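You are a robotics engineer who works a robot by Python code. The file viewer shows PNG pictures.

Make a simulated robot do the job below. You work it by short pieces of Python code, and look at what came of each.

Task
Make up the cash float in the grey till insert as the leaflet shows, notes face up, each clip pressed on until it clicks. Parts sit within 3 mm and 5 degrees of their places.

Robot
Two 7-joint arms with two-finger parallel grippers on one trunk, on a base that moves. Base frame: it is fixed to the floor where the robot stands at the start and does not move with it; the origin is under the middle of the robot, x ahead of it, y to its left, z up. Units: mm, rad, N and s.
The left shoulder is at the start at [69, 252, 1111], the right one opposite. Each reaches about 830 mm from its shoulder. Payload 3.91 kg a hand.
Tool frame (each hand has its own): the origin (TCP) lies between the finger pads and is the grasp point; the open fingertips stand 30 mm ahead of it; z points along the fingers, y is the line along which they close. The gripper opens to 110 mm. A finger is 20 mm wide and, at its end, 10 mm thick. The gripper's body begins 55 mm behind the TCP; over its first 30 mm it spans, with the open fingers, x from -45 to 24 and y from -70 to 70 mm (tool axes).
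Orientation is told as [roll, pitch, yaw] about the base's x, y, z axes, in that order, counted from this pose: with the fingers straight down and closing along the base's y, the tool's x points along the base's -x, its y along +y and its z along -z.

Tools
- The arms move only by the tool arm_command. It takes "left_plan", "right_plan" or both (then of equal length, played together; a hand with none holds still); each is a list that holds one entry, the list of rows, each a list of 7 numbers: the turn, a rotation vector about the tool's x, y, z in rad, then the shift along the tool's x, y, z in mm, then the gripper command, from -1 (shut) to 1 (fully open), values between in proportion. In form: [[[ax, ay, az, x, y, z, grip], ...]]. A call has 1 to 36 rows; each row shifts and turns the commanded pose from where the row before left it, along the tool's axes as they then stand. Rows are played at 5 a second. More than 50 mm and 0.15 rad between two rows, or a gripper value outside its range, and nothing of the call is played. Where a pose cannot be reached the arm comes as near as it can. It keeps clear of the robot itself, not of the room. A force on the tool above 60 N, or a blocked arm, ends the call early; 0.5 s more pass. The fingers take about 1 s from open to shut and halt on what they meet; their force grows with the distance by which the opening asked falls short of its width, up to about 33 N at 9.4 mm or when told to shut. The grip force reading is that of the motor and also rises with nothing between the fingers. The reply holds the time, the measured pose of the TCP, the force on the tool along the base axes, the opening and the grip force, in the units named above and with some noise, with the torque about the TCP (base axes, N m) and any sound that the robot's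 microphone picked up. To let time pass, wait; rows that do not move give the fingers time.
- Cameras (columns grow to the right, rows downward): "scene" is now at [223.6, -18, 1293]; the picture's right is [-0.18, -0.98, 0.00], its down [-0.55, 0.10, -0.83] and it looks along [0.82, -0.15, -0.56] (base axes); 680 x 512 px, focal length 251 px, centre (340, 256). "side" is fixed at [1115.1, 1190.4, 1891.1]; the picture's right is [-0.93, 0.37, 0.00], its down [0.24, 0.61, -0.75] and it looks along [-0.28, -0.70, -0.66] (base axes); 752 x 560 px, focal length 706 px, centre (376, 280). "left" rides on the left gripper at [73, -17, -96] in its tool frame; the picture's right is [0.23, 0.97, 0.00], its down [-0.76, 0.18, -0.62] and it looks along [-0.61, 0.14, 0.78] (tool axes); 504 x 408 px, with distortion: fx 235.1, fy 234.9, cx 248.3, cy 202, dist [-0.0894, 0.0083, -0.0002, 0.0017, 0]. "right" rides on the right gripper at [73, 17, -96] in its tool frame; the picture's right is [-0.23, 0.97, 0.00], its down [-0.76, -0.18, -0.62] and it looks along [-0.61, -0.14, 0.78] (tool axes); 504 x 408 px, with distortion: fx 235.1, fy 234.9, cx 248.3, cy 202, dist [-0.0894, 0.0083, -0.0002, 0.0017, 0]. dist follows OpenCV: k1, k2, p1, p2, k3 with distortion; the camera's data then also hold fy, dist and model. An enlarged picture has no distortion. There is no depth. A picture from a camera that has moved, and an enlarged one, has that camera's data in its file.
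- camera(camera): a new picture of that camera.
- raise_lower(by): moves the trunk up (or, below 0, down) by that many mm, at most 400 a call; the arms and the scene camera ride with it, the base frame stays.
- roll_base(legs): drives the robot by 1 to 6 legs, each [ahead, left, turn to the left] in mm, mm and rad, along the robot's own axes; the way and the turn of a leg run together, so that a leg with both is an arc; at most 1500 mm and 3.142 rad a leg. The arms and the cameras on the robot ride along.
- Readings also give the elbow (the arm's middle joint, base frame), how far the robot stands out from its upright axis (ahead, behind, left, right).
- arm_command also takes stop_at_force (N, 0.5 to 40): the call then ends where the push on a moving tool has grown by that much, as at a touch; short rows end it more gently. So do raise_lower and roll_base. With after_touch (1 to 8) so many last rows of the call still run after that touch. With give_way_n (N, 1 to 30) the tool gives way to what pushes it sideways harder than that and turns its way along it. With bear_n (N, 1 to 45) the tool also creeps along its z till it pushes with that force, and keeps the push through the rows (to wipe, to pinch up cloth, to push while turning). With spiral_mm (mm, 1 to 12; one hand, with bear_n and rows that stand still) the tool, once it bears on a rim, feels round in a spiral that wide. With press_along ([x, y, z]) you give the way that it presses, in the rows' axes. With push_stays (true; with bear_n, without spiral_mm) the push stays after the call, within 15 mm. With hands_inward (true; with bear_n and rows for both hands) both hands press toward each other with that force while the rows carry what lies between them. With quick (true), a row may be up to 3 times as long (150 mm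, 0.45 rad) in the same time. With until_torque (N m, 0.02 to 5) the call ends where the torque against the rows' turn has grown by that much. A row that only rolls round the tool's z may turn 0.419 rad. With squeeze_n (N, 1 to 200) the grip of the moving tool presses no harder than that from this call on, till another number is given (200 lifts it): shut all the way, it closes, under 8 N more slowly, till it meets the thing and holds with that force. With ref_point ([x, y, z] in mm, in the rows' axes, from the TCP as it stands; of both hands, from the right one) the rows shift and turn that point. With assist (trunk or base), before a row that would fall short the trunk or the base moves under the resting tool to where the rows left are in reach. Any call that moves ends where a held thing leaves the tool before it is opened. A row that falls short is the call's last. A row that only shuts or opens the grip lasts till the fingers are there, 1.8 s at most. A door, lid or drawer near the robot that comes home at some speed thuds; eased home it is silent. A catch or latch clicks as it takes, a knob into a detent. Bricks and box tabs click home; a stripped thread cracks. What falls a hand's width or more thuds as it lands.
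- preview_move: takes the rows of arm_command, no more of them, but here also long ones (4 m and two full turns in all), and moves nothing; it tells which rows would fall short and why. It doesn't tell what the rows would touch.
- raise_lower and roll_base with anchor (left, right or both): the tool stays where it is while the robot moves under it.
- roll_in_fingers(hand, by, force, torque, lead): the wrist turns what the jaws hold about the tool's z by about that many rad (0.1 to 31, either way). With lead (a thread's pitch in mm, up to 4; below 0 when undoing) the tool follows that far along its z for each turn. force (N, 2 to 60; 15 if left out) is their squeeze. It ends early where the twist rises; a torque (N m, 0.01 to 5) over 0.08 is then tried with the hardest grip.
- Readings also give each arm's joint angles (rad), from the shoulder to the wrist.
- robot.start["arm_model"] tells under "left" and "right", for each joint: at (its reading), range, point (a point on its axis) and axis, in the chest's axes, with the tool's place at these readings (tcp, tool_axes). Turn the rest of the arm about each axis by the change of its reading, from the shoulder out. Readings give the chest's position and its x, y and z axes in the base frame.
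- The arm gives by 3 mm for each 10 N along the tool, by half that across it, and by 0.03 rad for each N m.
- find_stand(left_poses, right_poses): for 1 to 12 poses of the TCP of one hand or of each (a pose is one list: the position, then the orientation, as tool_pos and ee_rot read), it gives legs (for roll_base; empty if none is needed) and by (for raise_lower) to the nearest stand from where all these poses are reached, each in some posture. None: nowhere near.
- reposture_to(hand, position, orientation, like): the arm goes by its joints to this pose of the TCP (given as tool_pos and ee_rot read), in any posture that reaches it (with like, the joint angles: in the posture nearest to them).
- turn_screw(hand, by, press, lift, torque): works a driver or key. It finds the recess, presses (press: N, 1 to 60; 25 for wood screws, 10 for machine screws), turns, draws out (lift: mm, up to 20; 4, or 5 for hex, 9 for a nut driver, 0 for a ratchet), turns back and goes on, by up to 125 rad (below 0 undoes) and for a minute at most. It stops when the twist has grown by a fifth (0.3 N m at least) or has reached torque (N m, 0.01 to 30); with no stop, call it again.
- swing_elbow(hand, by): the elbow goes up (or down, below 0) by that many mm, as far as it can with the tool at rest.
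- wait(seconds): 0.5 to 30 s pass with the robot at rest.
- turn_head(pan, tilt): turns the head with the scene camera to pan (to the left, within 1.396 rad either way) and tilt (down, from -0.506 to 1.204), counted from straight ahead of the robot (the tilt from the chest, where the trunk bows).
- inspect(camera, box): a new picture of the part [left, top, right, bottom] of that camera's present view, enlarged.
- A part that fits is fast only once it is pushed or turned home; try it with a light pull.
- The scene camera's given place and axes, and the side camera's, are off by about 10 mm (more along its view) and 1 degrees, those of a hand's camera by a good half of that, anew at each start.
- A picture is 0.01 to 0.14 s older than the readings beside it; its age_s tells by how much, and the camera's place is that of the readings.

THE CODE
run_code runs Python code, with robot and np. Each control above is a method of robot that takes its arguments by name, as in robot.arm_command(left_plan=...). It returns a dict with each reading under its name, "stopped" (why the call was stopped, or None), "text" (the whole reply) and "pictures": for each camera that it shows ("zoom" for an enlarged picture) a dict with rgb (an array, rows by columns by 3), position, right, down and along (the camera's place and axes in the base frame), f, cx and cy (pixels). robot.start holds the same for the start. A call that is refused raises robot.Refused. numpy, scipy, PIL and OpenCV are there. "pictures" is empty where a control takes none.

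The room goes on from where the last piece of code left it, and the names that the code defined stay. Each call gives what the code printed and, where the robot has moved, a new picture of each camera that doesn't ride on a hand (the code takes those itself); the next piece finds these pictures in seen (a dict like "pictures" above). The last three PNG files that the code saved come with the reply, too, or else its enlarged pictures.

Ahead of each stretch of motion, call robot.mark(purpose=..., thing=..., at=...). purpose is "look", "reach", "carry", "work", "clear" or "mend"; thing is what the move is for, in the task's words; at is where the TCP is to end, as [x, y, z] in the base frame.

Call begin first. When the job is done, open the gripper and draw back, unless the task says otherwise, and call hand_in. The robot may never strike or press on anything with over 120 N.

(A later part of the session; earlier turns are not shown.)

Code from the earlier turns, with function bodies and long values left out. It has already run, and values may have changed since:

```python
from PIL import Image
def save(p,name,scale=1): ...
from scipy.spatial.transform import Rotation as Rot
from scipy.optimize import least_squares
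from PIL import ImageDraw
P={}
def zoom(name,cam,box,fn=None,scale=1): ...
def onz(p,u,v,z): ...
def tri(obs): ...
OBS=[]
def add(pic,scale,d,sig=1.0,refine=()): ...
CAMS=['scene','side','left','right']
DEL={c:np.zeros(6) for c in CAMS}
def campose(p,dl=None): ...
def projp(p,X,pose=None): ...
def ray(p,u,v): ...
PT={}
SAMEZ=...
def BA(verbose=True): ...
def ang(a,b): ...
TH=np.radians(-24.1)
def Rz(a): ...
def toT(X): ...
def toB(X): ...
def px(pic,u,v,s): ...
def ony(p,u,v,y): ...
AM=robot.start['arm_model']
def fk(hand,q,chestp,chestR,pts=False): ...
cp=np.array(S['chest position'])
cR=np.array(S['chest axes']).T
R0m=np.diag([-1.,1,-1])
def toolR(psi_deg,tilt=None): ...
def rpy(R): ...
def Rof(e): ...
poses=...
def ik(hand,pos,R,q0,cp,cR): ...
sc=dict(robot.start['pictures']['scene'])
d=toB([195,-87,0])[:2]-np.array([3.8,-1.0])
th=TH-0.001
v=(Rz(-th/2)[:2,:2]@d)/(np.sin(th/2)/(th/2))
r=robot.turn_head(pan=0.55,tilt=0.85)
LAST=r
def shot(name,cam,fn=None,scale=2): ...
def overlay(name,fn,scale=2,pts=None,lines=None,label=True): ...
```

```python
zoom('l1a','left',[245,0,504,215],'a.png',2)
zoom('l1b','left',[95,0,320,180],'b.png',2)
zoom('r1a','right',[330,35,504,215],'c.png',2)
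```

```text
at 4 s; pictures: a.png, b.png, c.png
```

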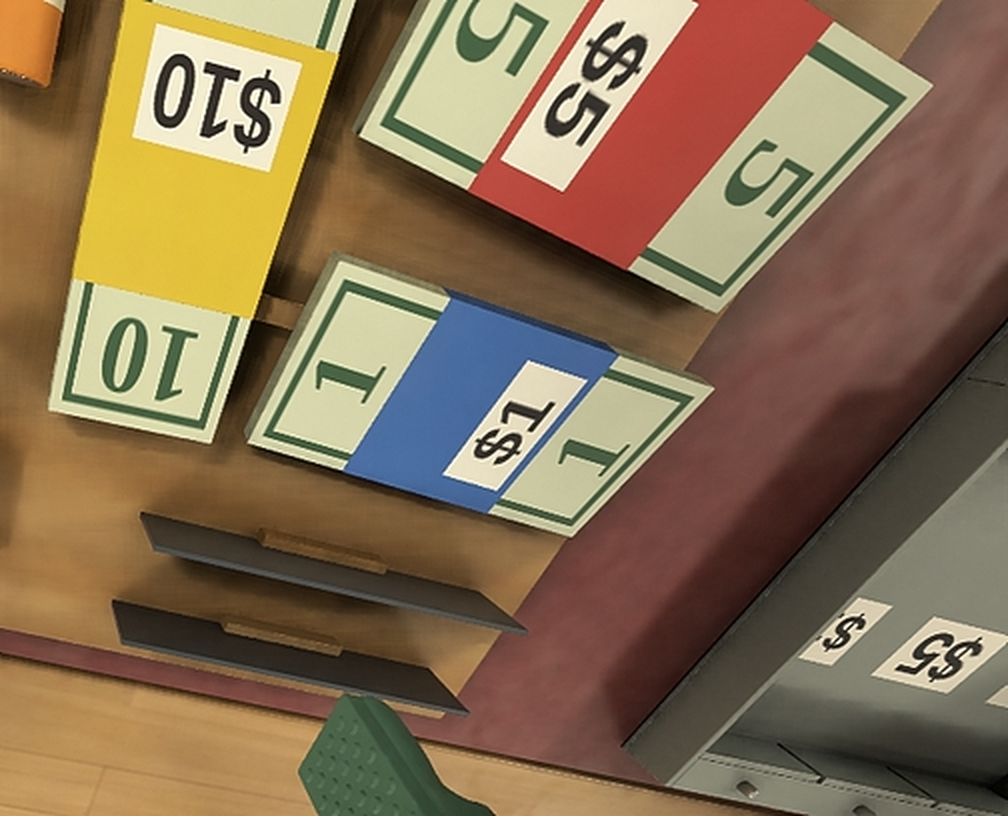

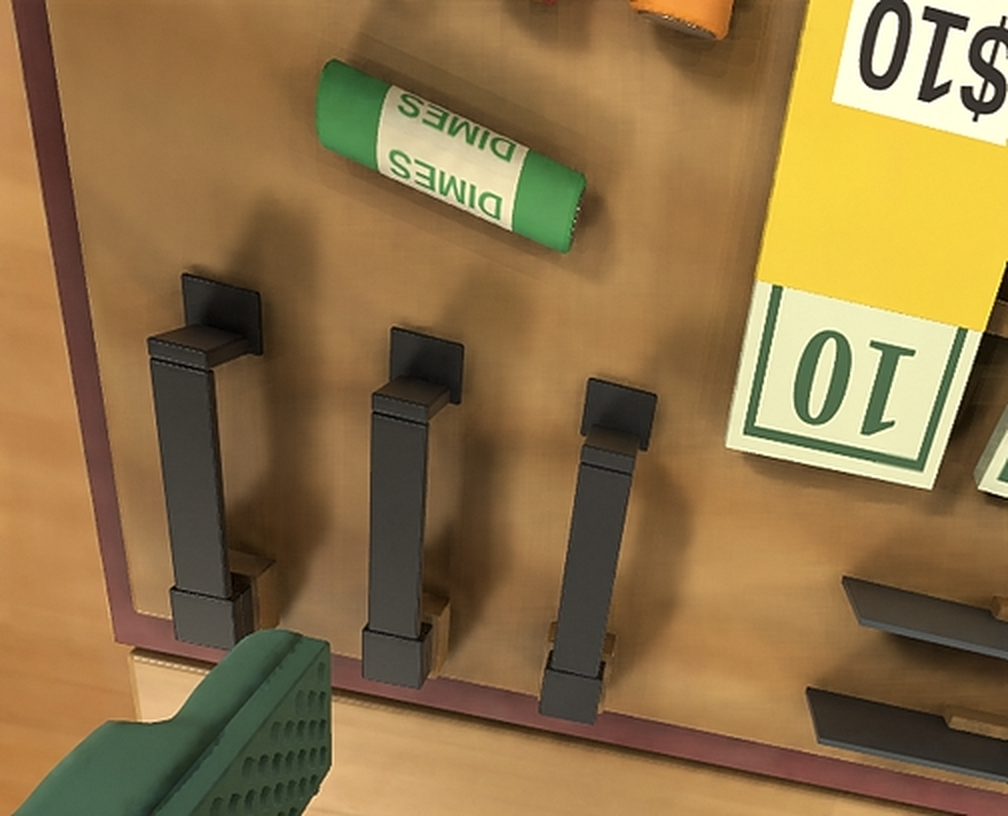

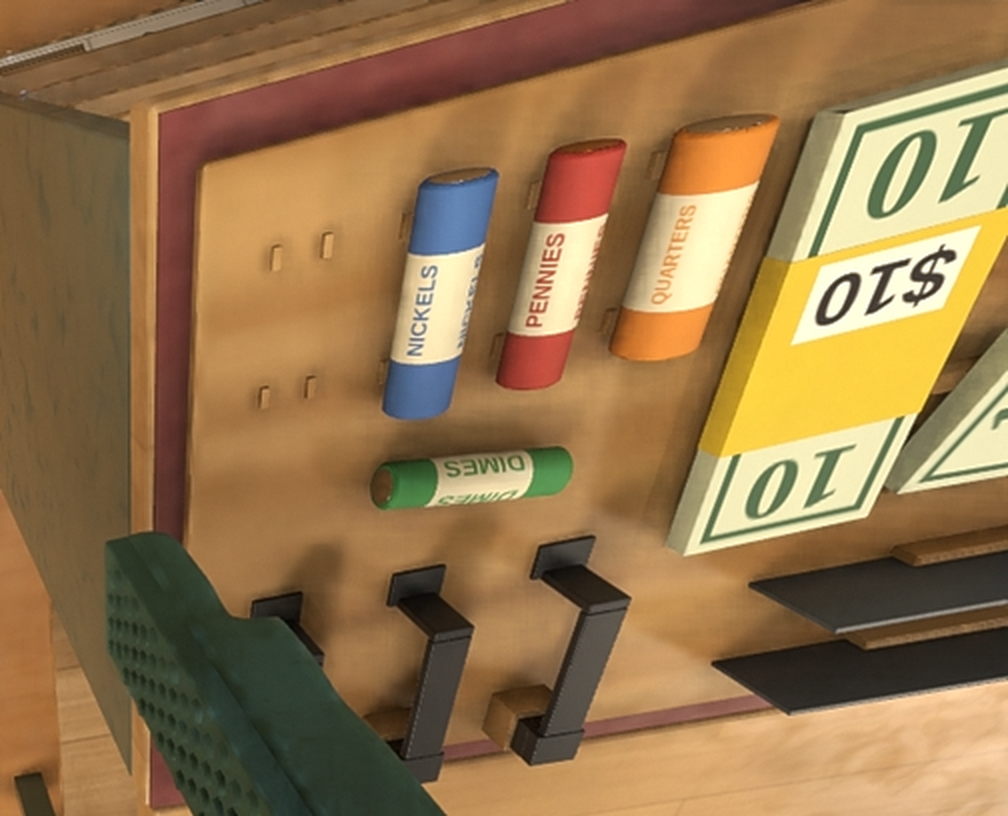

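```python
zoom('s1_notes','scene',[235,190,445,360],'a.png',1.5)
zoom('s1_clips','scene',[385,230,565,425],'b.png',1.5)
save(P['s1_ins'],'c.png',1.5)
```

```text
at 4 s; pictures: a.png, b.png, c.png
```

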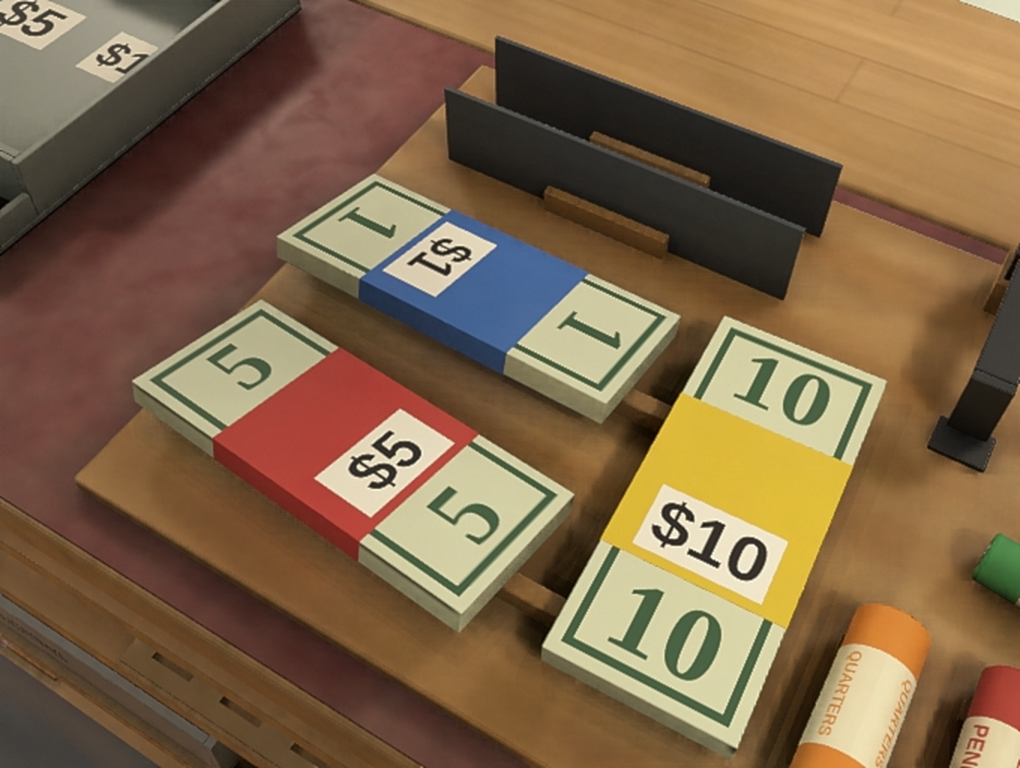

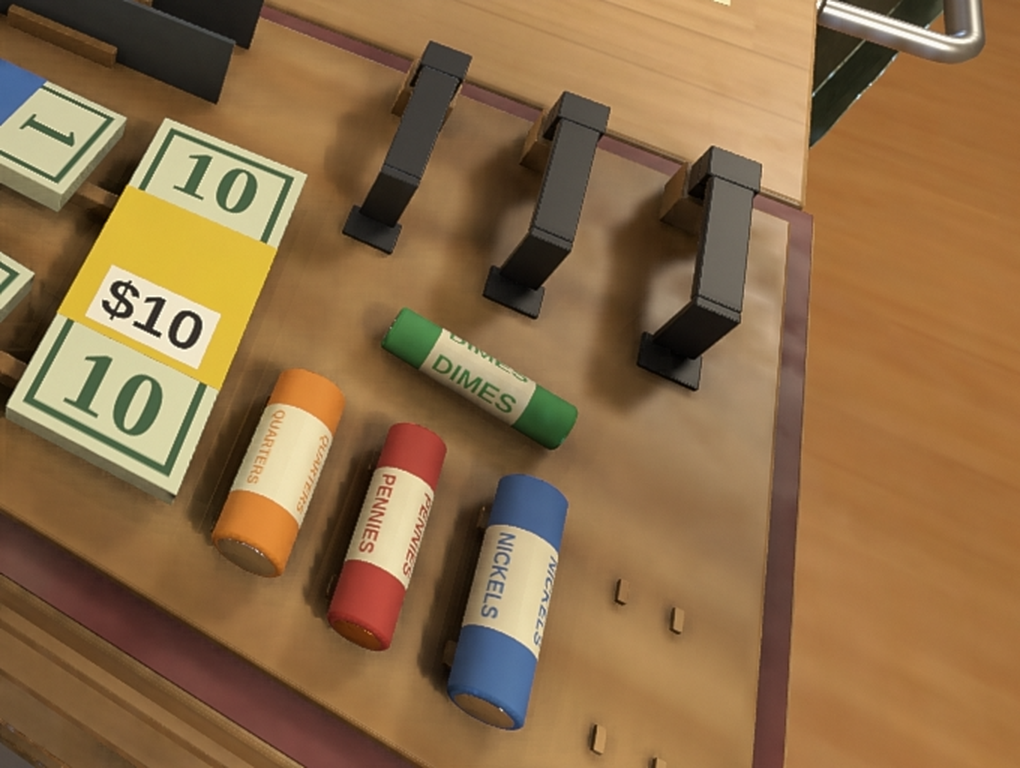

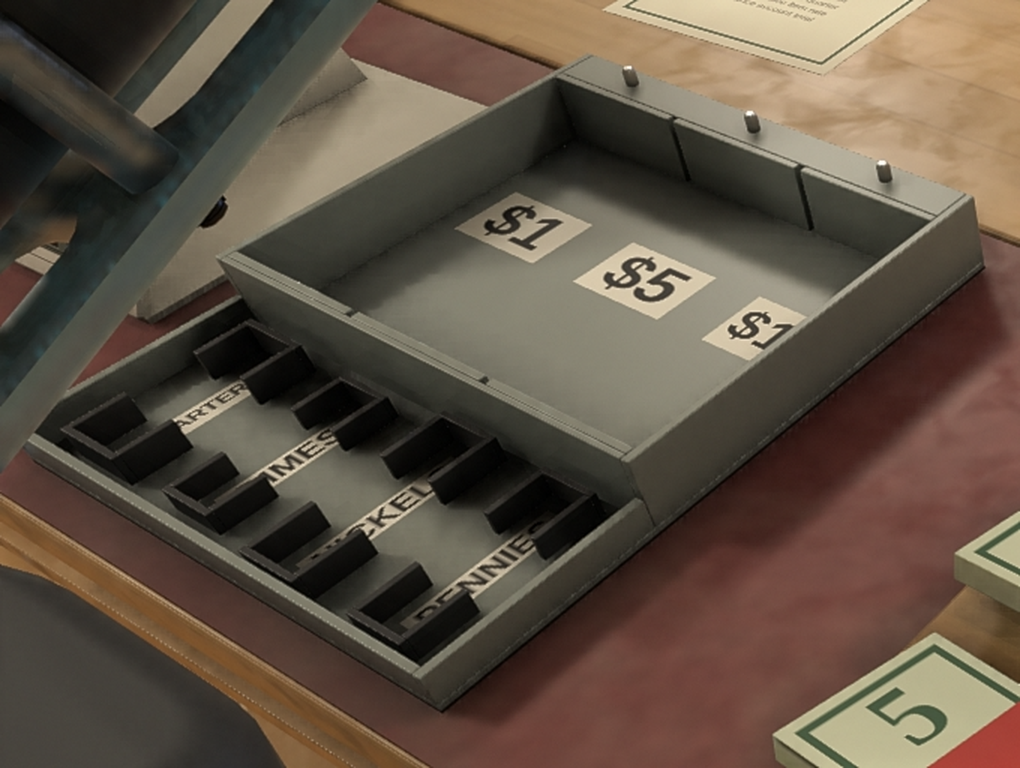

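```python
add('l1a',2,dict(T_fl=(211,443),T_fr=(50,409),TL_fl=(268,172),TL_fr=(133,136),TL_nr=(157,23),TL_nl=(301,62),
  F_a=(719,313),F_b=(360,135),F_d=(933,86),FL_1=(564,192),FL_2=(501,160),
  O_a=(571,537),O_b=(247,442),O_c=(338,260),O_d=(715,388),OL_1=(497,491),OL_2=(443,474),OL_3=(528,360),OL_4=(587,379),
  D1_l=(528,632),D1_r=(157,552),D2_l=(468,713),D2_r=(123,644),D1_rb=(141,512),
  L10_nl=(893,605),L10_fl=(836,666),L5_nr=(934,616),L5_fr=(872,675),L5_fl=(950,694),pin3=(754,792)))
add('l1b',2,dict(T_fl=(933,490),T_fr=(726,447),TL_fr=(833,101),C3_tl=(260,293),C3_tr=(183,275),C2_tl=(463,344),C2_tr=(391,328),C1_tl=(657,394),C1_tr=(589,379),
  C2_hfl=(420,688),C2_hfr=(363,679),C1_hfl=(596,724),C1_hfr=(540,715),C3_hfr=(175,640),D1_r=(861,624),D2_r=(816,742)))
add('r1a',2,dict(BNR=(203,165),T_fr=(684,556),T_fl=(869,515),T_nr=(844,114),TL_fr=(791,345),TL_fl=(941,311),TL_nl=(981,226),TL_nr=(821,266),O_b=(899,492),
  D1_r=(836,631),D2_r=(789,713),D1_rb=(749,584),C1_tl=(595,536),C1_tr=(538,546),C2_tl=(445,565),C2_tr=(391,575),C1_hfl=(575,758),C1_hfr=(530,766)))
add('s1_notes',1.5,dict(BNL=(76,480),T_fl=(726,317),T_fr=(886,382),T_nl=(542,647),T_nr=(736,746),TL_fl=(663,485),TL_fr=(788,542),TL_nr=(762,604),TL_nl=(632,543),
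  F_a=(261,300),F_b=(574,494),F_c=(461,614),F_d=(133,381),FL_1=(400,408),FL_2=(455,442),FL_3=(372,517),FL_4=(315,479),
  O_a=(375,174),O_b=(680,316),O_c=(603,404),O_d=(277,236),OL_1=(444,221),OL_2=(497,245),OL_3=(435,296),OL_4=(383,270),
  D1_l=(445,89),D1_r=(805,230),D2_l=(496,37),D2_r=(841,165),D1_lb=(449,158),D1_rb=(784,298)))
add('s1_clips',1.5,dict(T_fl=(166,119),T_fr=(306,175),T_nl=(6,408),T_nr=(175,495),C1_hfl=(430,41),C1_hfr=(471,56),C2_hfl=(565,92),C2_hfr=(610,108),C3_hfl=(712,146),C3_hfr=(762,164),
  C1_tl=(343,231),C1_tr=(390,253),C2_tl=(484,293),C2_tr=(536,318),C3_tl=(638,362),C3_tr=(696,389)))
add('s1_ins',1.5,dict(L1_fl=(514,192),L1_fr=(591,225),L1_nr=(532,263),L1_nl=(455,228),L5_fl=(632,242),L5_fr=(716,277),L5_nr=(657,319),L5_nl=(573,281),L10_fl=(759,297),L10_nl=(702,339),
  pin1=(628,68),pin2=(751,114),pin3=(883,163),N_nl=(216,258),N_nr=(629,463),N_fl=(591,55),I_nr=(421,680)))
BA(False)
def show(pref):
    for k in sorted(PT):
        if k.startswith(pref): print(k,toT(PT[k]).round(1),end='; ')
    print()
show(('B','D','pin','N_','L5','T_','C1'))
```

```text
s_notes rms 0.59 []
d_notes rms 0.5 []
l_notes rms 0.65 []
r_board rms 0.49 []
r_notes rms 0.63 []
s_rolls rms 0.61 []
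d_rolls rms 0.84 []
s_div rms 0.42 []
s_ins1 rms 0.43 []
s_ins2 rms 0.29 []
l_ins rms 0.67 []
r_ins rms 0.68 []
d_ins rms 0.57 []
s_clip rms 0.76 []
d_clip rms 0.59 []
l1a rms 0.52 []
l1b rms 0.62 []
r1a rms 0.72 []
s1_notes rms 0.55 []
s1_clips rms 0.61 []
s1_ins rms 0.34 []
scene [-0.78  0.66 -0.07] [-7.2  9.3  9.1]
side [0.38 0.06 0.15] [ 4.8 -3.7  4.1]
left [ 0.58 -0.13  0.05] [-1.1 -0.   5.7]
right [-0.31  0.02 -0.32] [ 7.5 -3.6 -8.7]
BFL [782.  214.7 888.6]; BNL [493.5 214.4 888.5]; BNR [ 492.9 -223.6  888.8]; C1_hfl [770.6 -55.  924.5]; C1_hfr [771.2 -74.1 923.6]; C1_tl [670.6 -53.6 891.5]; C1_tr [670.7 -75.3 892. ]; D1_l [711.3 189.6 933.5]; D1_lb [712.4 189.6 890.5]; D1_r [711.7  21.3 933.8]; D1_rb [711.9  21.1 891. ]; D2_l [754.2 189.5 933.6]; D2_r [754.5  21.3 933.9]; L5_fl [708.8 471.1 885.9]; L5_fr [708.9 420.9 885.9]; L5_nl [674.6 470.2 885.9]; L5_nr [674.9 420.3 885.8]; N_fl [779.5 558.5 917.3]; N_nl [587.  560.  917.2]; N_nr [587.1 330.8 917.1]; T_fl [673.9  35.  910.3]; T_fr [676.5 -30.6 910.4]; T_nl [518.6  29.  910. ]; T_nr [521.3 -36.7 910.2]; pin1 [769.6 520.4 925.4]; pin2 [769.5 445.3 925.4]; pin3 [769.8 370.1 925.3];
at 4 s; pictures: none, as the robot has not moved
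```

```python
from scipy.spatial.transform import Slerp
from scipy.interpolate import PchipInterpolator
def pose(r=None):
    r=LAST if r is None else r
    return np.array(r['left_tool_pos'],float),Rof(r['left_ee_rot'])
def g_of(gap): return float(np.clip(gap/55.-1,-1,1))
GRIP=1.0
CMD=None
def path_rows(wps,start=None,step=32,astep=0.125,n=None,g0=None,blend=25,ease=True):
    # wps: list of (posT, R, grip); smooth polyline with rounded corners
    p0,R0=start if start is not None else pose()
    ps=[p0]+[toB(w[0]) for w in wps]; Rs=[R0]+[w[1] for w in wps]; gs=[GRIP if g0 is None else g0]+[w[2] for w in wps]
    cost=[max(np.linalg.norm(ps[i+1]-ps[i])/step,np.linalg.norm(Rot.from_matrix(Rs[i].T@Rs[i+1]).as_rotvec())/astep,1e-3) for i in range(len(wps))]
    s=np.r_[0,np.cumsum(cost)]
    N=n or int(np.ceil(s[-1]+(1.5 if ease else 0)))
    t=np.arange(1,N+1)/N
    if ease and N>2:
        w=np.ones(N); w[0]=w[-1]=0.45
        if N>5: w[1]=w[-2]=0.85
        t=np.cumsum(w)/w.sum()
    ss=np.clip(t*s[-1],0,s[-1])
    ps=np.array(ps); lin=lambda x: np.array([np.interp(x,s,ps[:,k]) for k in range(3)]).T
    out=[]; sl=Slerp(s,Rot.from_matrix(Rs)); h=blend/step
    for x in ss:
        hh=min(h,x,s[-1]-x); p=lin(np.linspace(x-hh,x+hh,9)).mean(0)
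        out.append((p,sl(x).as_matrix(),float(np.interp(x,s,gs))))
    rows=[];pp,RR=p0,R0
    for p,R,g in out:
        rows.append([*map(float,Rot.from_matrix(RR.T@R).as_rotvec()),*map(float,RR.T@(p-pp)),g]);pp,RR=p,R
    return rows,(pp,RR)
def rep(r):
    p,R=pose(r); e=Rot.from_matrix(Rz(TH).T@R@R0m.T).as_euler('xyz',degrees=True)
    print('t',r['t'],'T',toT(p).round(1),'rpyT',e.round(2),'F',toT(r['left_force']).round(1),'M',toT(r['left_torque']).round(2),'gap',r['left_finger_gap'],'gf',r['left_gripper_force'],'q',np.round(r['left_joint angles'],2),'elb',toT(r['left_elbow']).round(),'stopped',r['stopped'])
    std=('t:','left_','right_','trunk','robot x','stands','chest','head')
    for l in r['text'].split('\n'):
        if not l.startswith(std) or 'mean' in l: print('   >',l)
def run(rows,**kw):
    global LAST,GRIP
    r=robot.arm_command(left_plan=[rows],**kw); LAST=r; GRIP=rows[-1][6]; rep(r); return r
def go(wps,preview=False,start=None,tail=0,**kw):
    global CMD
    pk={k:kw.pop(k) for k in ('step','astep','n','blend','ease','g0') if k in kw}
    rows,end=path_rows(wps,start=start,**pk); rows+= [[0,0,0,0,0,0,rows[-1][6]]]*tail
    if preview: print(len(rows),robot.preview_move(left_plan=[rows])['text']); return
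    r=run(rows,**kw); CMD=end; p,R=pose(r)
    print('   err',toT(p-end[0]).round(2),np.degrees(toT(Rot.from_matrix(R@end[1].T).as_rotvec())).round(2)); return r
def mark(purpose,thing,pT): robot.mark(purpose=purpose,thing=thing,at=[round(float(x),1) for x in toB(pT)])
rep(LAST)
w=[([712,95,1000],toolR(90),g_of(24))]
go(w,preview=True)
mark('reach','divider',[712,95,937])
go(w)
shot('l2','left');overlay('l2','a.png',2,label=False)
```

```text
t 3.6 T [ 684.5  -36.7 1128.1] rpyT [-0.06 -0.06 -0.14] F [ 0.  -0.1  0.2] M [-0.01 -0.    0.01] gap 110.0 gf 0.0 q [ 2.35  0.29 -1.32  1.47 -1.32  1.92 -1.87] elb [ 571.  228. 1204.] stopped None
15 every row is in reach
t 7.0 T [711.7  95.2 999.8] rpyT [ 0.17 -0.06 89.93] F [0.6 0.6 0.5] M [ 0.01 -0.01 -0.01] gap 24.2 gf 0.0 q [ 2.38  0.66 -1.74  1.71 -1.33  1.56 -0.54] elb [ 530.  344. 1189.] stopped None
   > left joints allow a turn about the tool's z of: [2.443, -3.84]
   err [-0.34  0.19 -0.2 ] [ 0.06  0.17 -0.07]
at 7 s; pictures: scene, side, a.png
```

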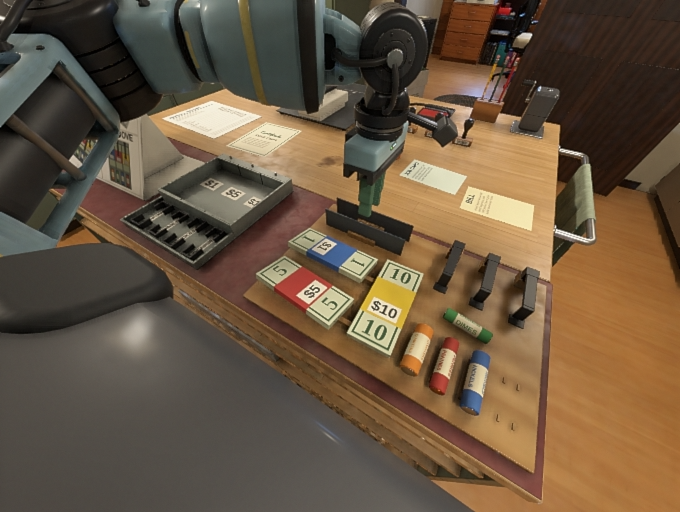

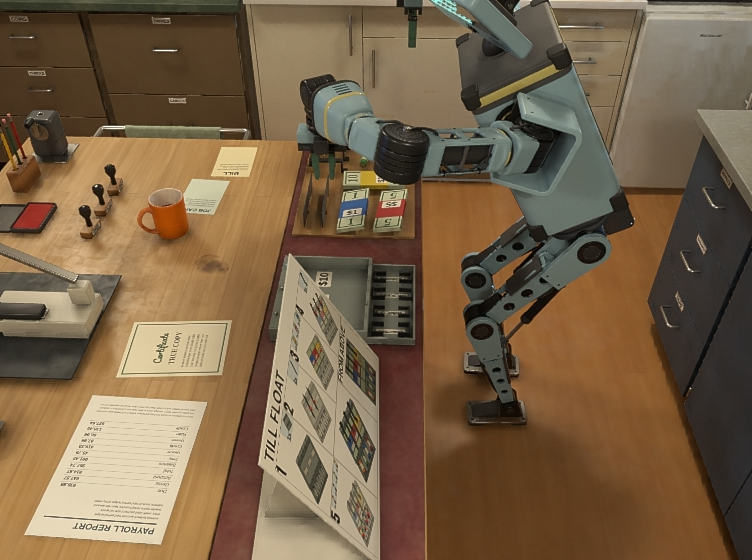

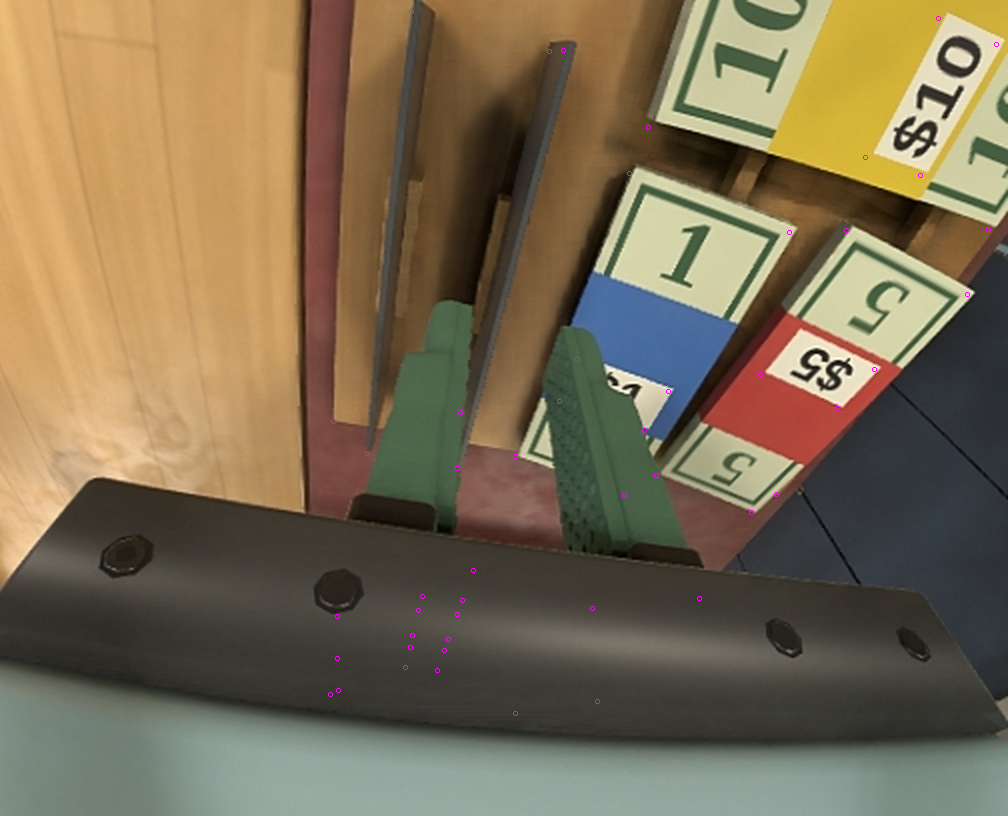

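```python
zoom('l2a','left',[300,0,504,265],'a.png',2)
zoom('l2b','left',[150,0,350,250],'b.png',2)
zoom('l2f','left',[200,135,320,232],'c.png',2)
```

```text
at 7 s; pictures: a.png, b.png, c.png
```

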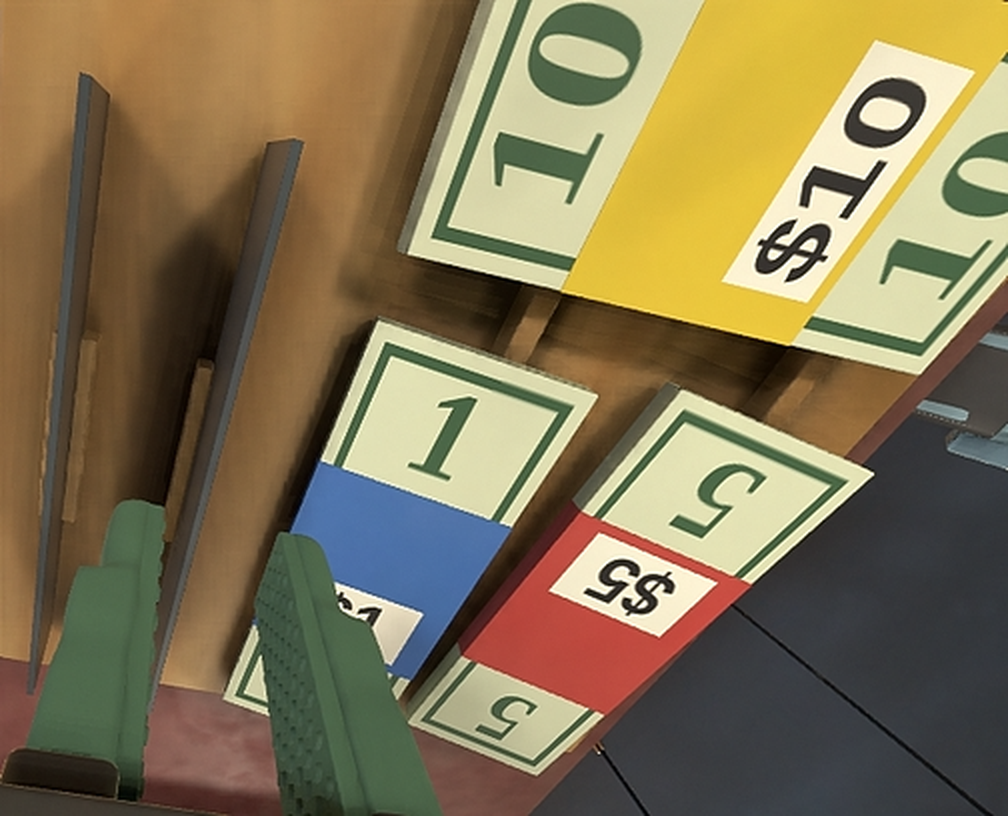

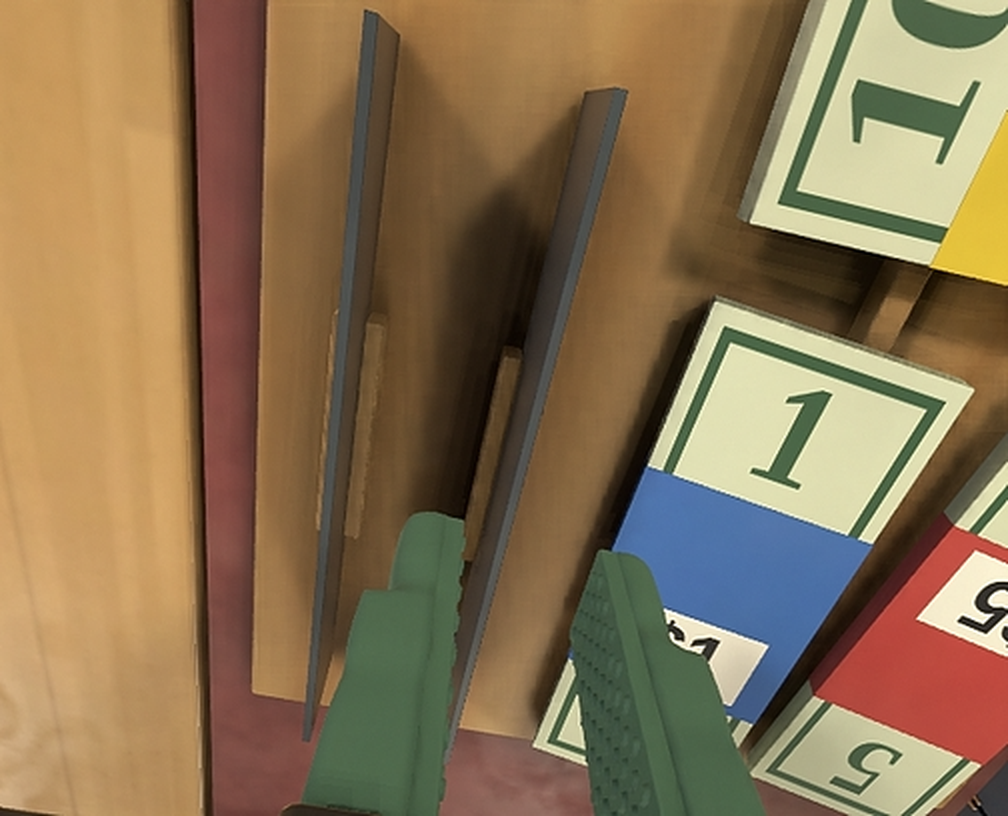

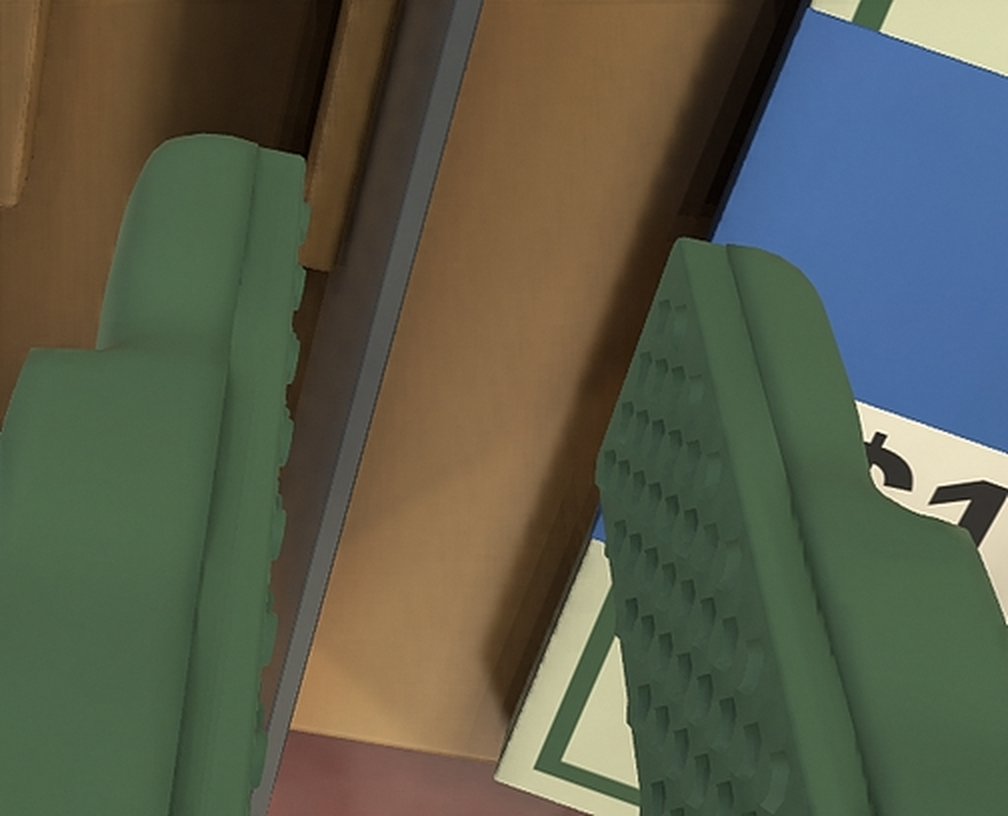

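```python
add('l2a',2,dict(T_fl=(408,254),T_nl=(921,375),TL_fl=(722,280),TL_fr=(876,40),TL_nr=(974,71),TL_nl=(808,302),
  O_b=(379,320),O_c=(598,396),O_a=(222,697),OL_3=(424,612),F_b=(680,390),F_c=(874,472),F_d=(536,775),F_a=(410,724),
  FL_1=(549,595),FL_2=(598,532),FL_3=(718,581),FL_4=(660,637),D1_r=(297,140),D2_r=(85,73),D2_l=(31,694)),sig=1.2)
add('l2b',2,dict(T_fl=(750,222),O_b=(717,300),O_c=(974,389),O_a=(533,746),OL_3=(769,645),F_a=(751,776),FL_1=(917,620),D1_r=(620,90),D2_r=(371,12),D2_l=(307,741),BFL=(252,693)),sig=1.2)
from scipy.sparse import lil_matrix
from collections import defaultdict
PN={}
def campose(p,dl=None):
    if dl is None: dl=DEL[p['cam']]+p.get('pn',0)
    if '_R' not in p:
        R=np.array([p['right'],p['down'],p['along']],float).T; U,_,Vt=np.linalg.svd(R); p['_R']=U@Vt
    R=p['_R']
    return np.array(p['position'],float)+R@dl[3:], R@Rot.from_rotvec(dl[:3]).as_matrix()
SC=np.array([500,500,500,1,1,1.])
def BA(verbose=False,allrms=False):
    by=defaultdict(list)
    for o in OBS: by[o[1]].append(o)
    names=[k for k in by if len({(tuple(np.round(np.array(P[o[0]]['position'])/25))) for o in by[k]})>=2]
    idx={k:i for i,k in enumerate(names)}
    X0=np.array([PT[k] if k in PT else tri([(P[o[0]],o[2],o[3]) for o in by[k]])[0] for k in names])
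    pics=defaultdict(list)
    for o in OBS:
        if o[1] in idx: pics[o[0]].append(o)
    pre={n:(np.array([idx[o[1]] for o in l]),np.array([o[2:4] for o in l]),np.array([o[4] for o in l])*0.55) for n,l in pics.items()}
    pn=list(pre); NP=len(pn); off=24+6*NP
    sg={'scene':(.012,7),'side':(.012,7),'left':(.007,3.5),'right':(.007,3.5)}
    sn={'scene':(.0007,.25),'side':(.0001,.05),'left':(.001,.25),'right':(.001,.25)}
    G=[[idx[k] for k in g if k in idx] for g in SAMEZ]
    def res(x):
        D={c:x[6*i:6*i+6]/SC for i,c in enumerate(CAMS)};X=x[off:].reshape(-1,3);out=[]
        for j,n in enumerate(pn):
            ii,uv,s=pre[n]; c=P[n]['cam']; e=x[24+6*j:30+6*j]/SC
            out.append(((projp(P[n],X[ii],campose(P[n],D[c]+e))-uv)/s[:,None]).ravel())
            out+=[e[:3]/sn[c][0],e[3:]/sn[c][1]]
        for c in CAMS: out+= [D[c][:3]/sg[c][0],D[c][3:]/sg[c][1]]
        for g in G: z=X[g,2]; out.append((z-z.mean())/0.2)
        return np.concatenate(out)
    x0=np.r_[np.concatenate([DEL[c]*SC for c in CAMS]),np.concatenate([P[n].get('pn',np.zeros(6))*SC for n in pn]),X0.ravel()]
    m=len(res(x0)); Sp=lil_matrix((m,len(x0)),dtype=int); r_=0
    for j,n in enumerate(pn):
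        ci=CAMS.index(P[n]['cam'])
        for i in pre[n][0]:
            Sp[r_:r_+2,6*ci:6*ci+6]=1;Sp[r_:r_+2,24+6*j:30+6*j]=1;Sp[r_:r_+2,off+3*i:off+3*i+3]=1;r_+=2
        Sp[r_:r_+6,24+6*j:30+6*j]=1;r_+=6
    for ci in range(4): Sp[r_:r_+6,6*ci:6*ci+6]=1;r_+=6
    for g in G:
        for i in g: Sp[r_:r_+len(g),off+3*i+2]=1
        r_+=len(g)
    from scipy.optimize._numdiff import approx_derivative,group_columns
    grp=group_columns(Sp); x=x0
    for it in range(10):
        r=res(x); J=approx_derivative(res,x,method='2-point',abs_step=1e-4,sparsity=(Sp,grp)).toarray()
        w=1/np.sqrt(1+(r/2.5)**2) if it>1 else np.ones(m)
        H=J.T@(J*w[:,None]); dx=-np.linalg.solve(H,J.T@(w*r)); x=x+dx
        if it>2 and np.abs(dx).max()<0.01: break
    sd=np.sqrt(np.diag(np.linalg.inv(H)))
    for i,c in enumerate(CAMS): DEL[c]=x[6*i:6*i+6]/SC
    for j,n in enumerate(pn): P[n]['pn']=x[24+6*j:30+6*j]/SC
    X=x[off:].reshape(-1,3)
    for k in names: PT[k]=X[idx[k]]
    for n,(ii,uv,sig) in pre.items():
        e=projp(P[n],X[ii])-uv; bad=[(names[i],e[j].round(1)) for j,i in enumerate(ii) if np.abs(e[j]).max()>3.5*sig[j]]
        if bad or allrms or n in pn[-3:]: print(n,'rms',np.sqrt((e**2).mean()).round(2),np.degrees(P[n]['pn'][:3]).round(2),P[n]['pn'][3:].round(2),bad)
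    for i,c in enumerate(CAMS): print(c,np.degrees(DEL[c][:3]).round(2),DEL[c][3:].round(1),'sd',sd[6*i+3:6*i+6].round(2))
    print('sd pin2',sd[off+3*idx['pin2']:][:3].round(2))
BA(allrms=True)
show(('B','D','pin','N_','T_'))
def intool(name,u,v,s,axis,val,r=None):
    p0,R=pose(r); o,d=ray(*px(name,u,v,s)); o=R.T@(o-p0); d=R.T@d
    return (o+d*(val-o[axis])/d[axis]).round(2)
print('tips',intool('l2f',305,157,2,2,30),intool('l2f',678,238,2,2,30),intool('l2f',596,470,2,2,30))
```

```text
s_notes rms 0.62 [ 0.   -0.01 -0.01] [0.09 0.04 0.12] [('FL_2', array([3.4, 1.1]))]
d_notes rms 0.49 [0. 0. 0.] [ 0.   -0.01 -0.  ] []
l_notes rms 0.55 [-0.01 -0.03 -0.02] [-0.02  0.07 -0.12] []
r_board rms 0.44 [-0.02  0.01  0.01] [ 0.16 -0.02  0.01] []
r_notes rms 0.41 [0.   0.03 0.02] [-0.03  0.03 -0.11] []
s_rolls rms 0.07 [-0.01 -0.01  0.01] [-0.03  0.06 -0.  ] []
d_rolls rms 0.21 [ 0. -0. -0.] [-0.   -0.01 -0.  ] []
s_div rms 0.34 [ 0.01 -0.01 -0.01] [-0.02 -0.03  0.06] []
s_ins1 rms 0.43 [0.   0.01 0.  ] [-0.07 -0.03  0.12] []
s_ins2 rms 0.28 [ 0.  0. -0.] [-0.   -0.01 -0.04] []
l_ins rms 0.47 [-0.01 -0.01 -0.02] [-0.09 -0.04 -0.08] []
r_ins rms 0.51 [ 0.02  0.06 -0.01] [ 0.02  0.   -0.05] []
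d_ins rms 0.48 [-0.  0.  0.] [ 0.01  0.   -0.  ] []
s_clip rms 0.69 [ 0.    0.01 -0.03] [ 0.15 -0.06 -0.07] []
d_clip rms 0.57 [-0.01 -0.   -0.  ] [-0.01  0.01  0.  ] []
l1a rms 0.49 [-0.03  0.02  0.07] [ 0.07  0.14 -0.05] []
l1b rms 0.51 [-0.01 -0.    0.05] [ 0.08 -0.02  0.02] []
r1a rms 0.54 [-0.01 -0.13 -0.02] [-0.12 -0.03  0.12] []
s1_notes rms 0.52 [-0.01 -0.   -0.  ] [-0.02  0.02 -0.11] []
s1_clips rms 0.57 [0.   0.02 0.05] [-0.01  0.01 -0.09] []
s1_ins rms 0.32 [ 0.   -0.01 -0.  ] [-0.09  0.01  0.02] []
l2a rms 0.53 [ 0.03  0.01 -0.05] [-0.03 -0.04  0.08] []
l2b rms 0.39 [ 0.04  0.01 -0.02] [-0.02 -0.12  0.17] []
scene [-0.88  0.68  0.09] [-5.1 10.4 11.3] sd [0.54 0.93 0.88]
side [0.35 0.17 0.21] [ 0.2 -3.3  7.2] sd [1.79 1.69 2.02]
left [ 0.49 -0.13  0.11] [-3.6 -2.6  8.5] sd [0.33 0.83 0.94]
right [-0.11 -0.1  -0.14] [ 6.1 -4.1 -7.2] sd [0.59 0.97 1.02]
sd pin2 [0.54 0.51 1.22]
BFL [783.3 212.6 885.4]; BNL [494.8 213.  885.5]; BNR [ 493.1 -225.3  885.4]; D1_l [712.6 187.5 930.3]; D1_lb [713.6 187.6 887.3]; D1_r [712.7  19.2 930.3]; D1_rb [713.3  19.  887. ]; D2_l [755.6 187.4 930.4]; D2_r [755.6  18.9 930.3]; N_fl [781.6 556.5 914.3]; N_nl [589.1 558.6 914.4]; N_nr [588.7 329.3 914.2]; T_fl [674.9  32.9 907. ]; T_fr [677.4 -32.7 907.1]; T_nl [519.4  27.4 906.9]; T_nr [522.1 -38.4 907. ]; pin1 [771.6 518.4 922.3]; pin2 [771.4 443.3 922.2]; pin3 [771.4 368.  922.2]; 
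tips [  9.8  -13.84  30.  ] [ 9.6  12.07 30.  ] [-10.21  12.1   30.  ]
at 7 s; pictures: none, as the robot has not moved
```

```python
mark('reach','divider',[712.8,93.3,934])
go([([712.8,93.3,934],toolR(90),g_of(22))],step=22)
run([[0,0,0,0,0,0,-1]])
zoom('l3a','left',[190,0,400,215],'a.png',2)
```

```text
t 8.6 T [714.4  93.6 933.9] rpyT [ 0.17 -0.11 89.93] F [ 0.5  0.2 -0.2] M [0.02 0.03 0.01] gap 22.3 gf 0.0 q [ 2.26  0.66 -1.78  1.73 -1.44  1.46 -0.52] elb [ 534.  342. 1155.] stopped None
   > left joints allow a turn about the tool's z of: [2.443, -3.491]
   err [ 1.57  0.25 -0.1 ] [ 0.11  0.17 -0.07]
t 9.2 T [714.1  93.3 934.8] rpyT [ 0.17 -0.11 89.93] F [-0.9  0.   0.4] M [ 0.04  0.02 -0.02] gap 1.7 gf 32.6 q [ 2.27  0.66 -1.78  1.73 -1.44  1.46 -0.52] elb [ 534.  342. 1155.] stopped None
   > left_mean force: [-0.41, 0.06, -0.26]
   > right_mean force: [-0.33, 0.14, -0.19]
   > left joints allow a turn about the tool's z of: [2.443, -3.491]
at 9 s; pictures: scene, side, a.png
```

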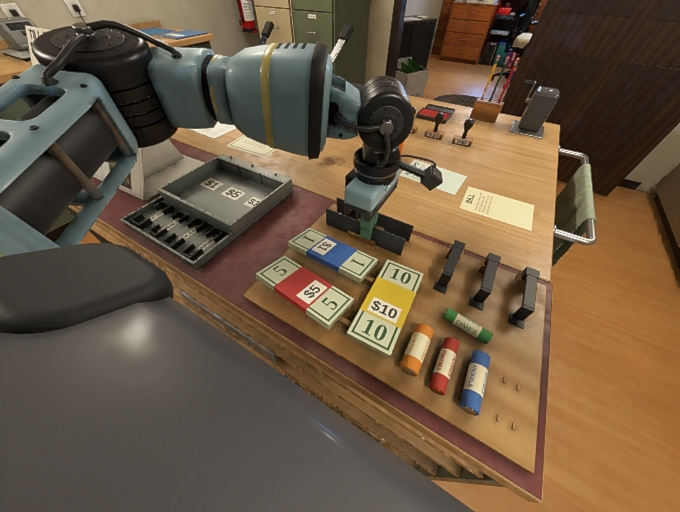

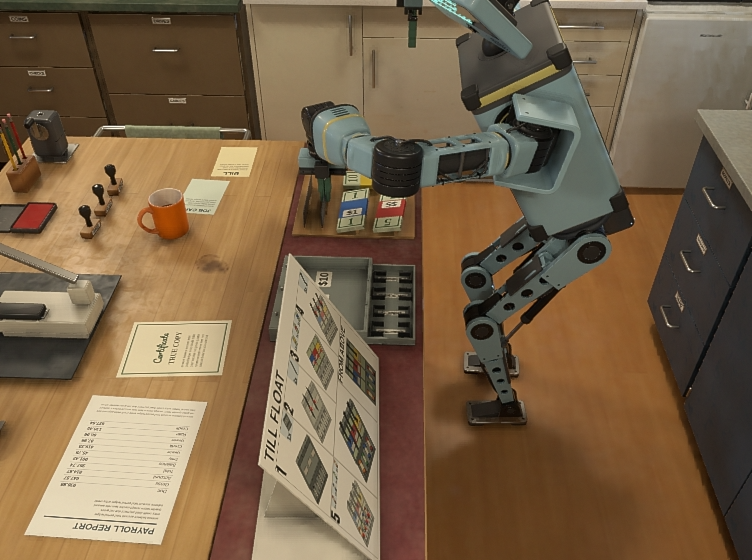

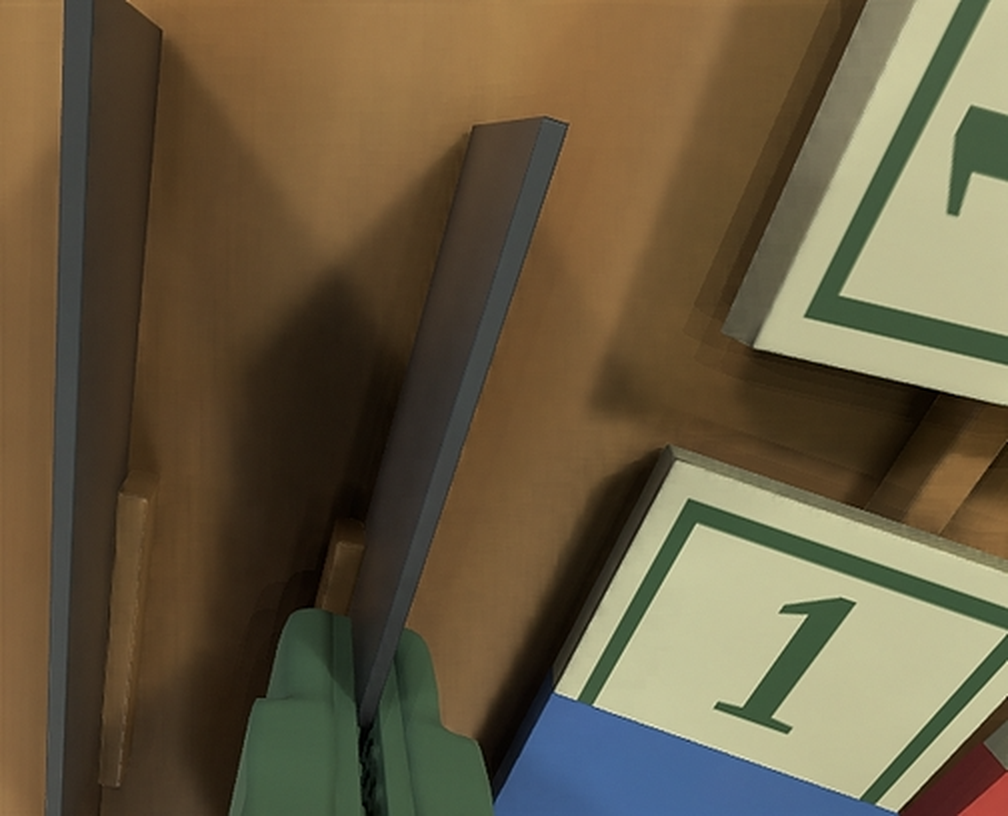

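```python
print('div in tool',intool('l3a',544,118,2,1,-1.5),intool('l3a',568,124,2,1,1.5),intool('l3a',474,127,2,1,-1.5), intool('l3a',556,121,2,2,4.5))
w=[([713.5,93.3,975],toolR(90),-1),([705,200,1005],toolR(115),-1),([686,440,1005],toolR(180),-1)]
go(w,preview=True)
mark('carry','divider',[686,481,932])
go(w)
shot('l4','left');overlay('l4','a.png',2,label=False)
```

```text
div in tool [74.78 -1.5   1.6 ] [75.12  1.5   5.15] [74.78 -1.5  42.21] [75.02  0.22  4.5 ]
16 every row is in reach
t 12.9 T [ 685.5  441.8 1004.3] rpyT [  0.17   0.34 179.94] F [-0.5  0.9  0.4] M [-0.01 -0.01  0.  ] gap 1.4 gf 33.4 q [ 2.52  1.27 -1.88  1.48 -1.45  1.68  0.2 ] elb [ 380.  474. 1153.] stopped None
   > left joints allow a turn about the tool's z of: [3.142, -2.793]
   err [-0.46  1.84 -0.7 ] [-0.17 -0.34 -0.06]
at 13 s; pictures: scene, side, a.png
```

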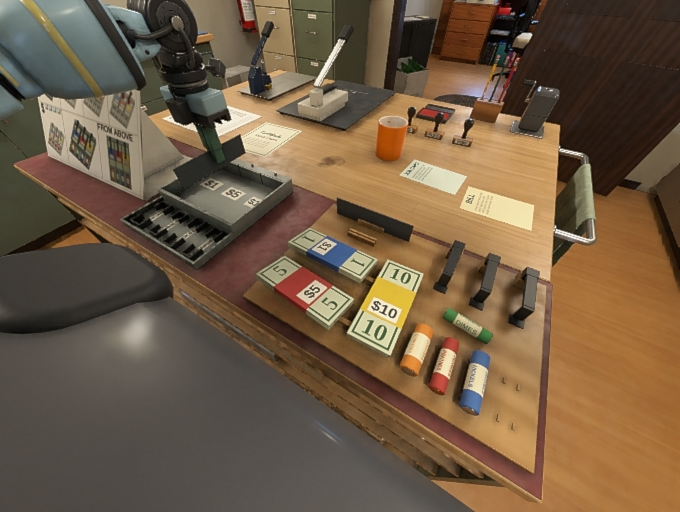

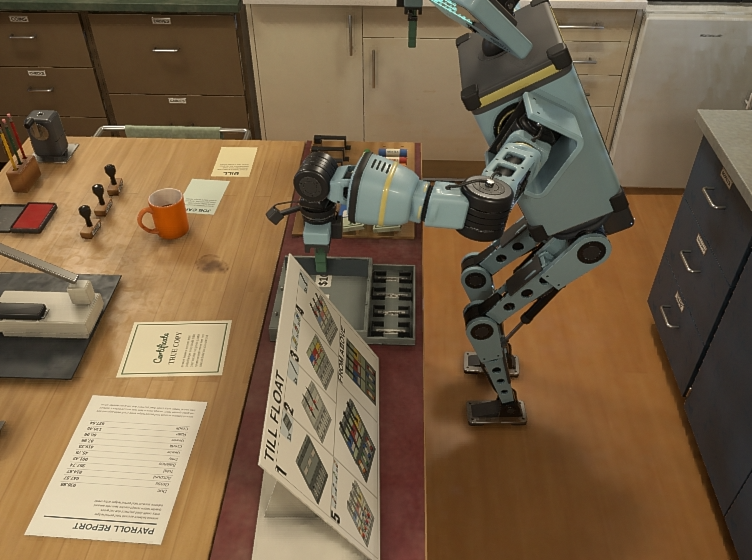

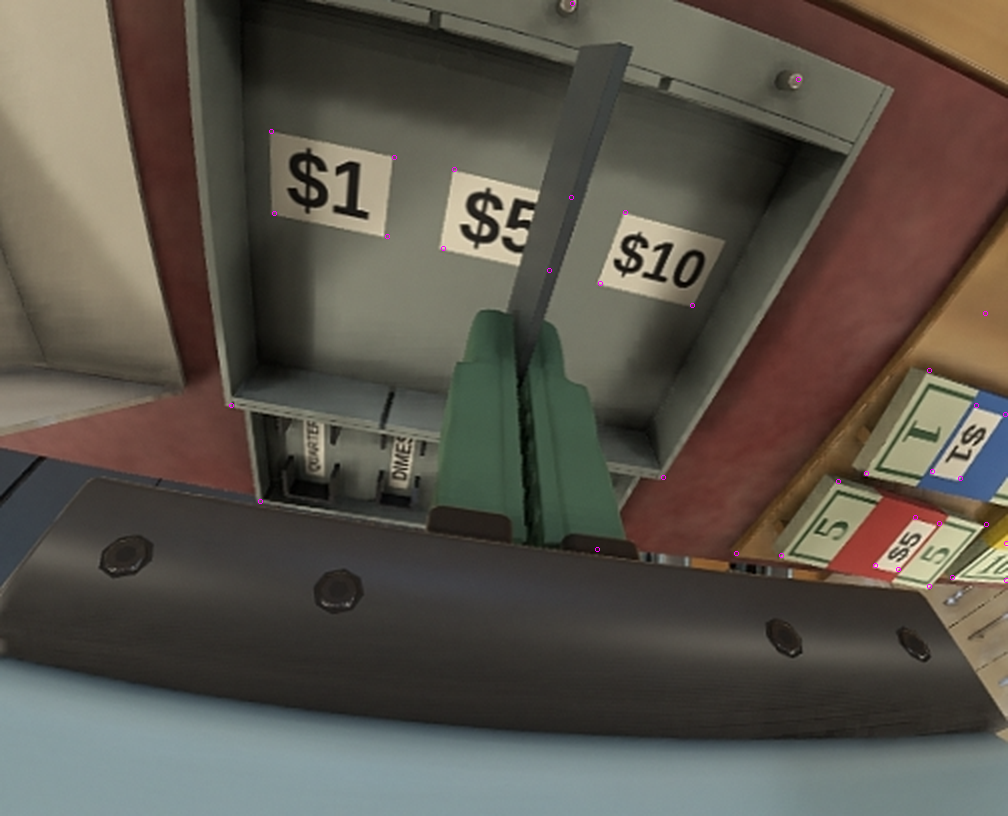

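```python
zoom('l4a','left',[85,0,290,135],'a.png',2)
zoom('l4b','left',[270,0,460,165],'b.png',2)
zoom('l4c','left',[105,165,235,270],'c.png',2)
```

```text
at 13 s; pictures: a.png, b.png, c.png
```

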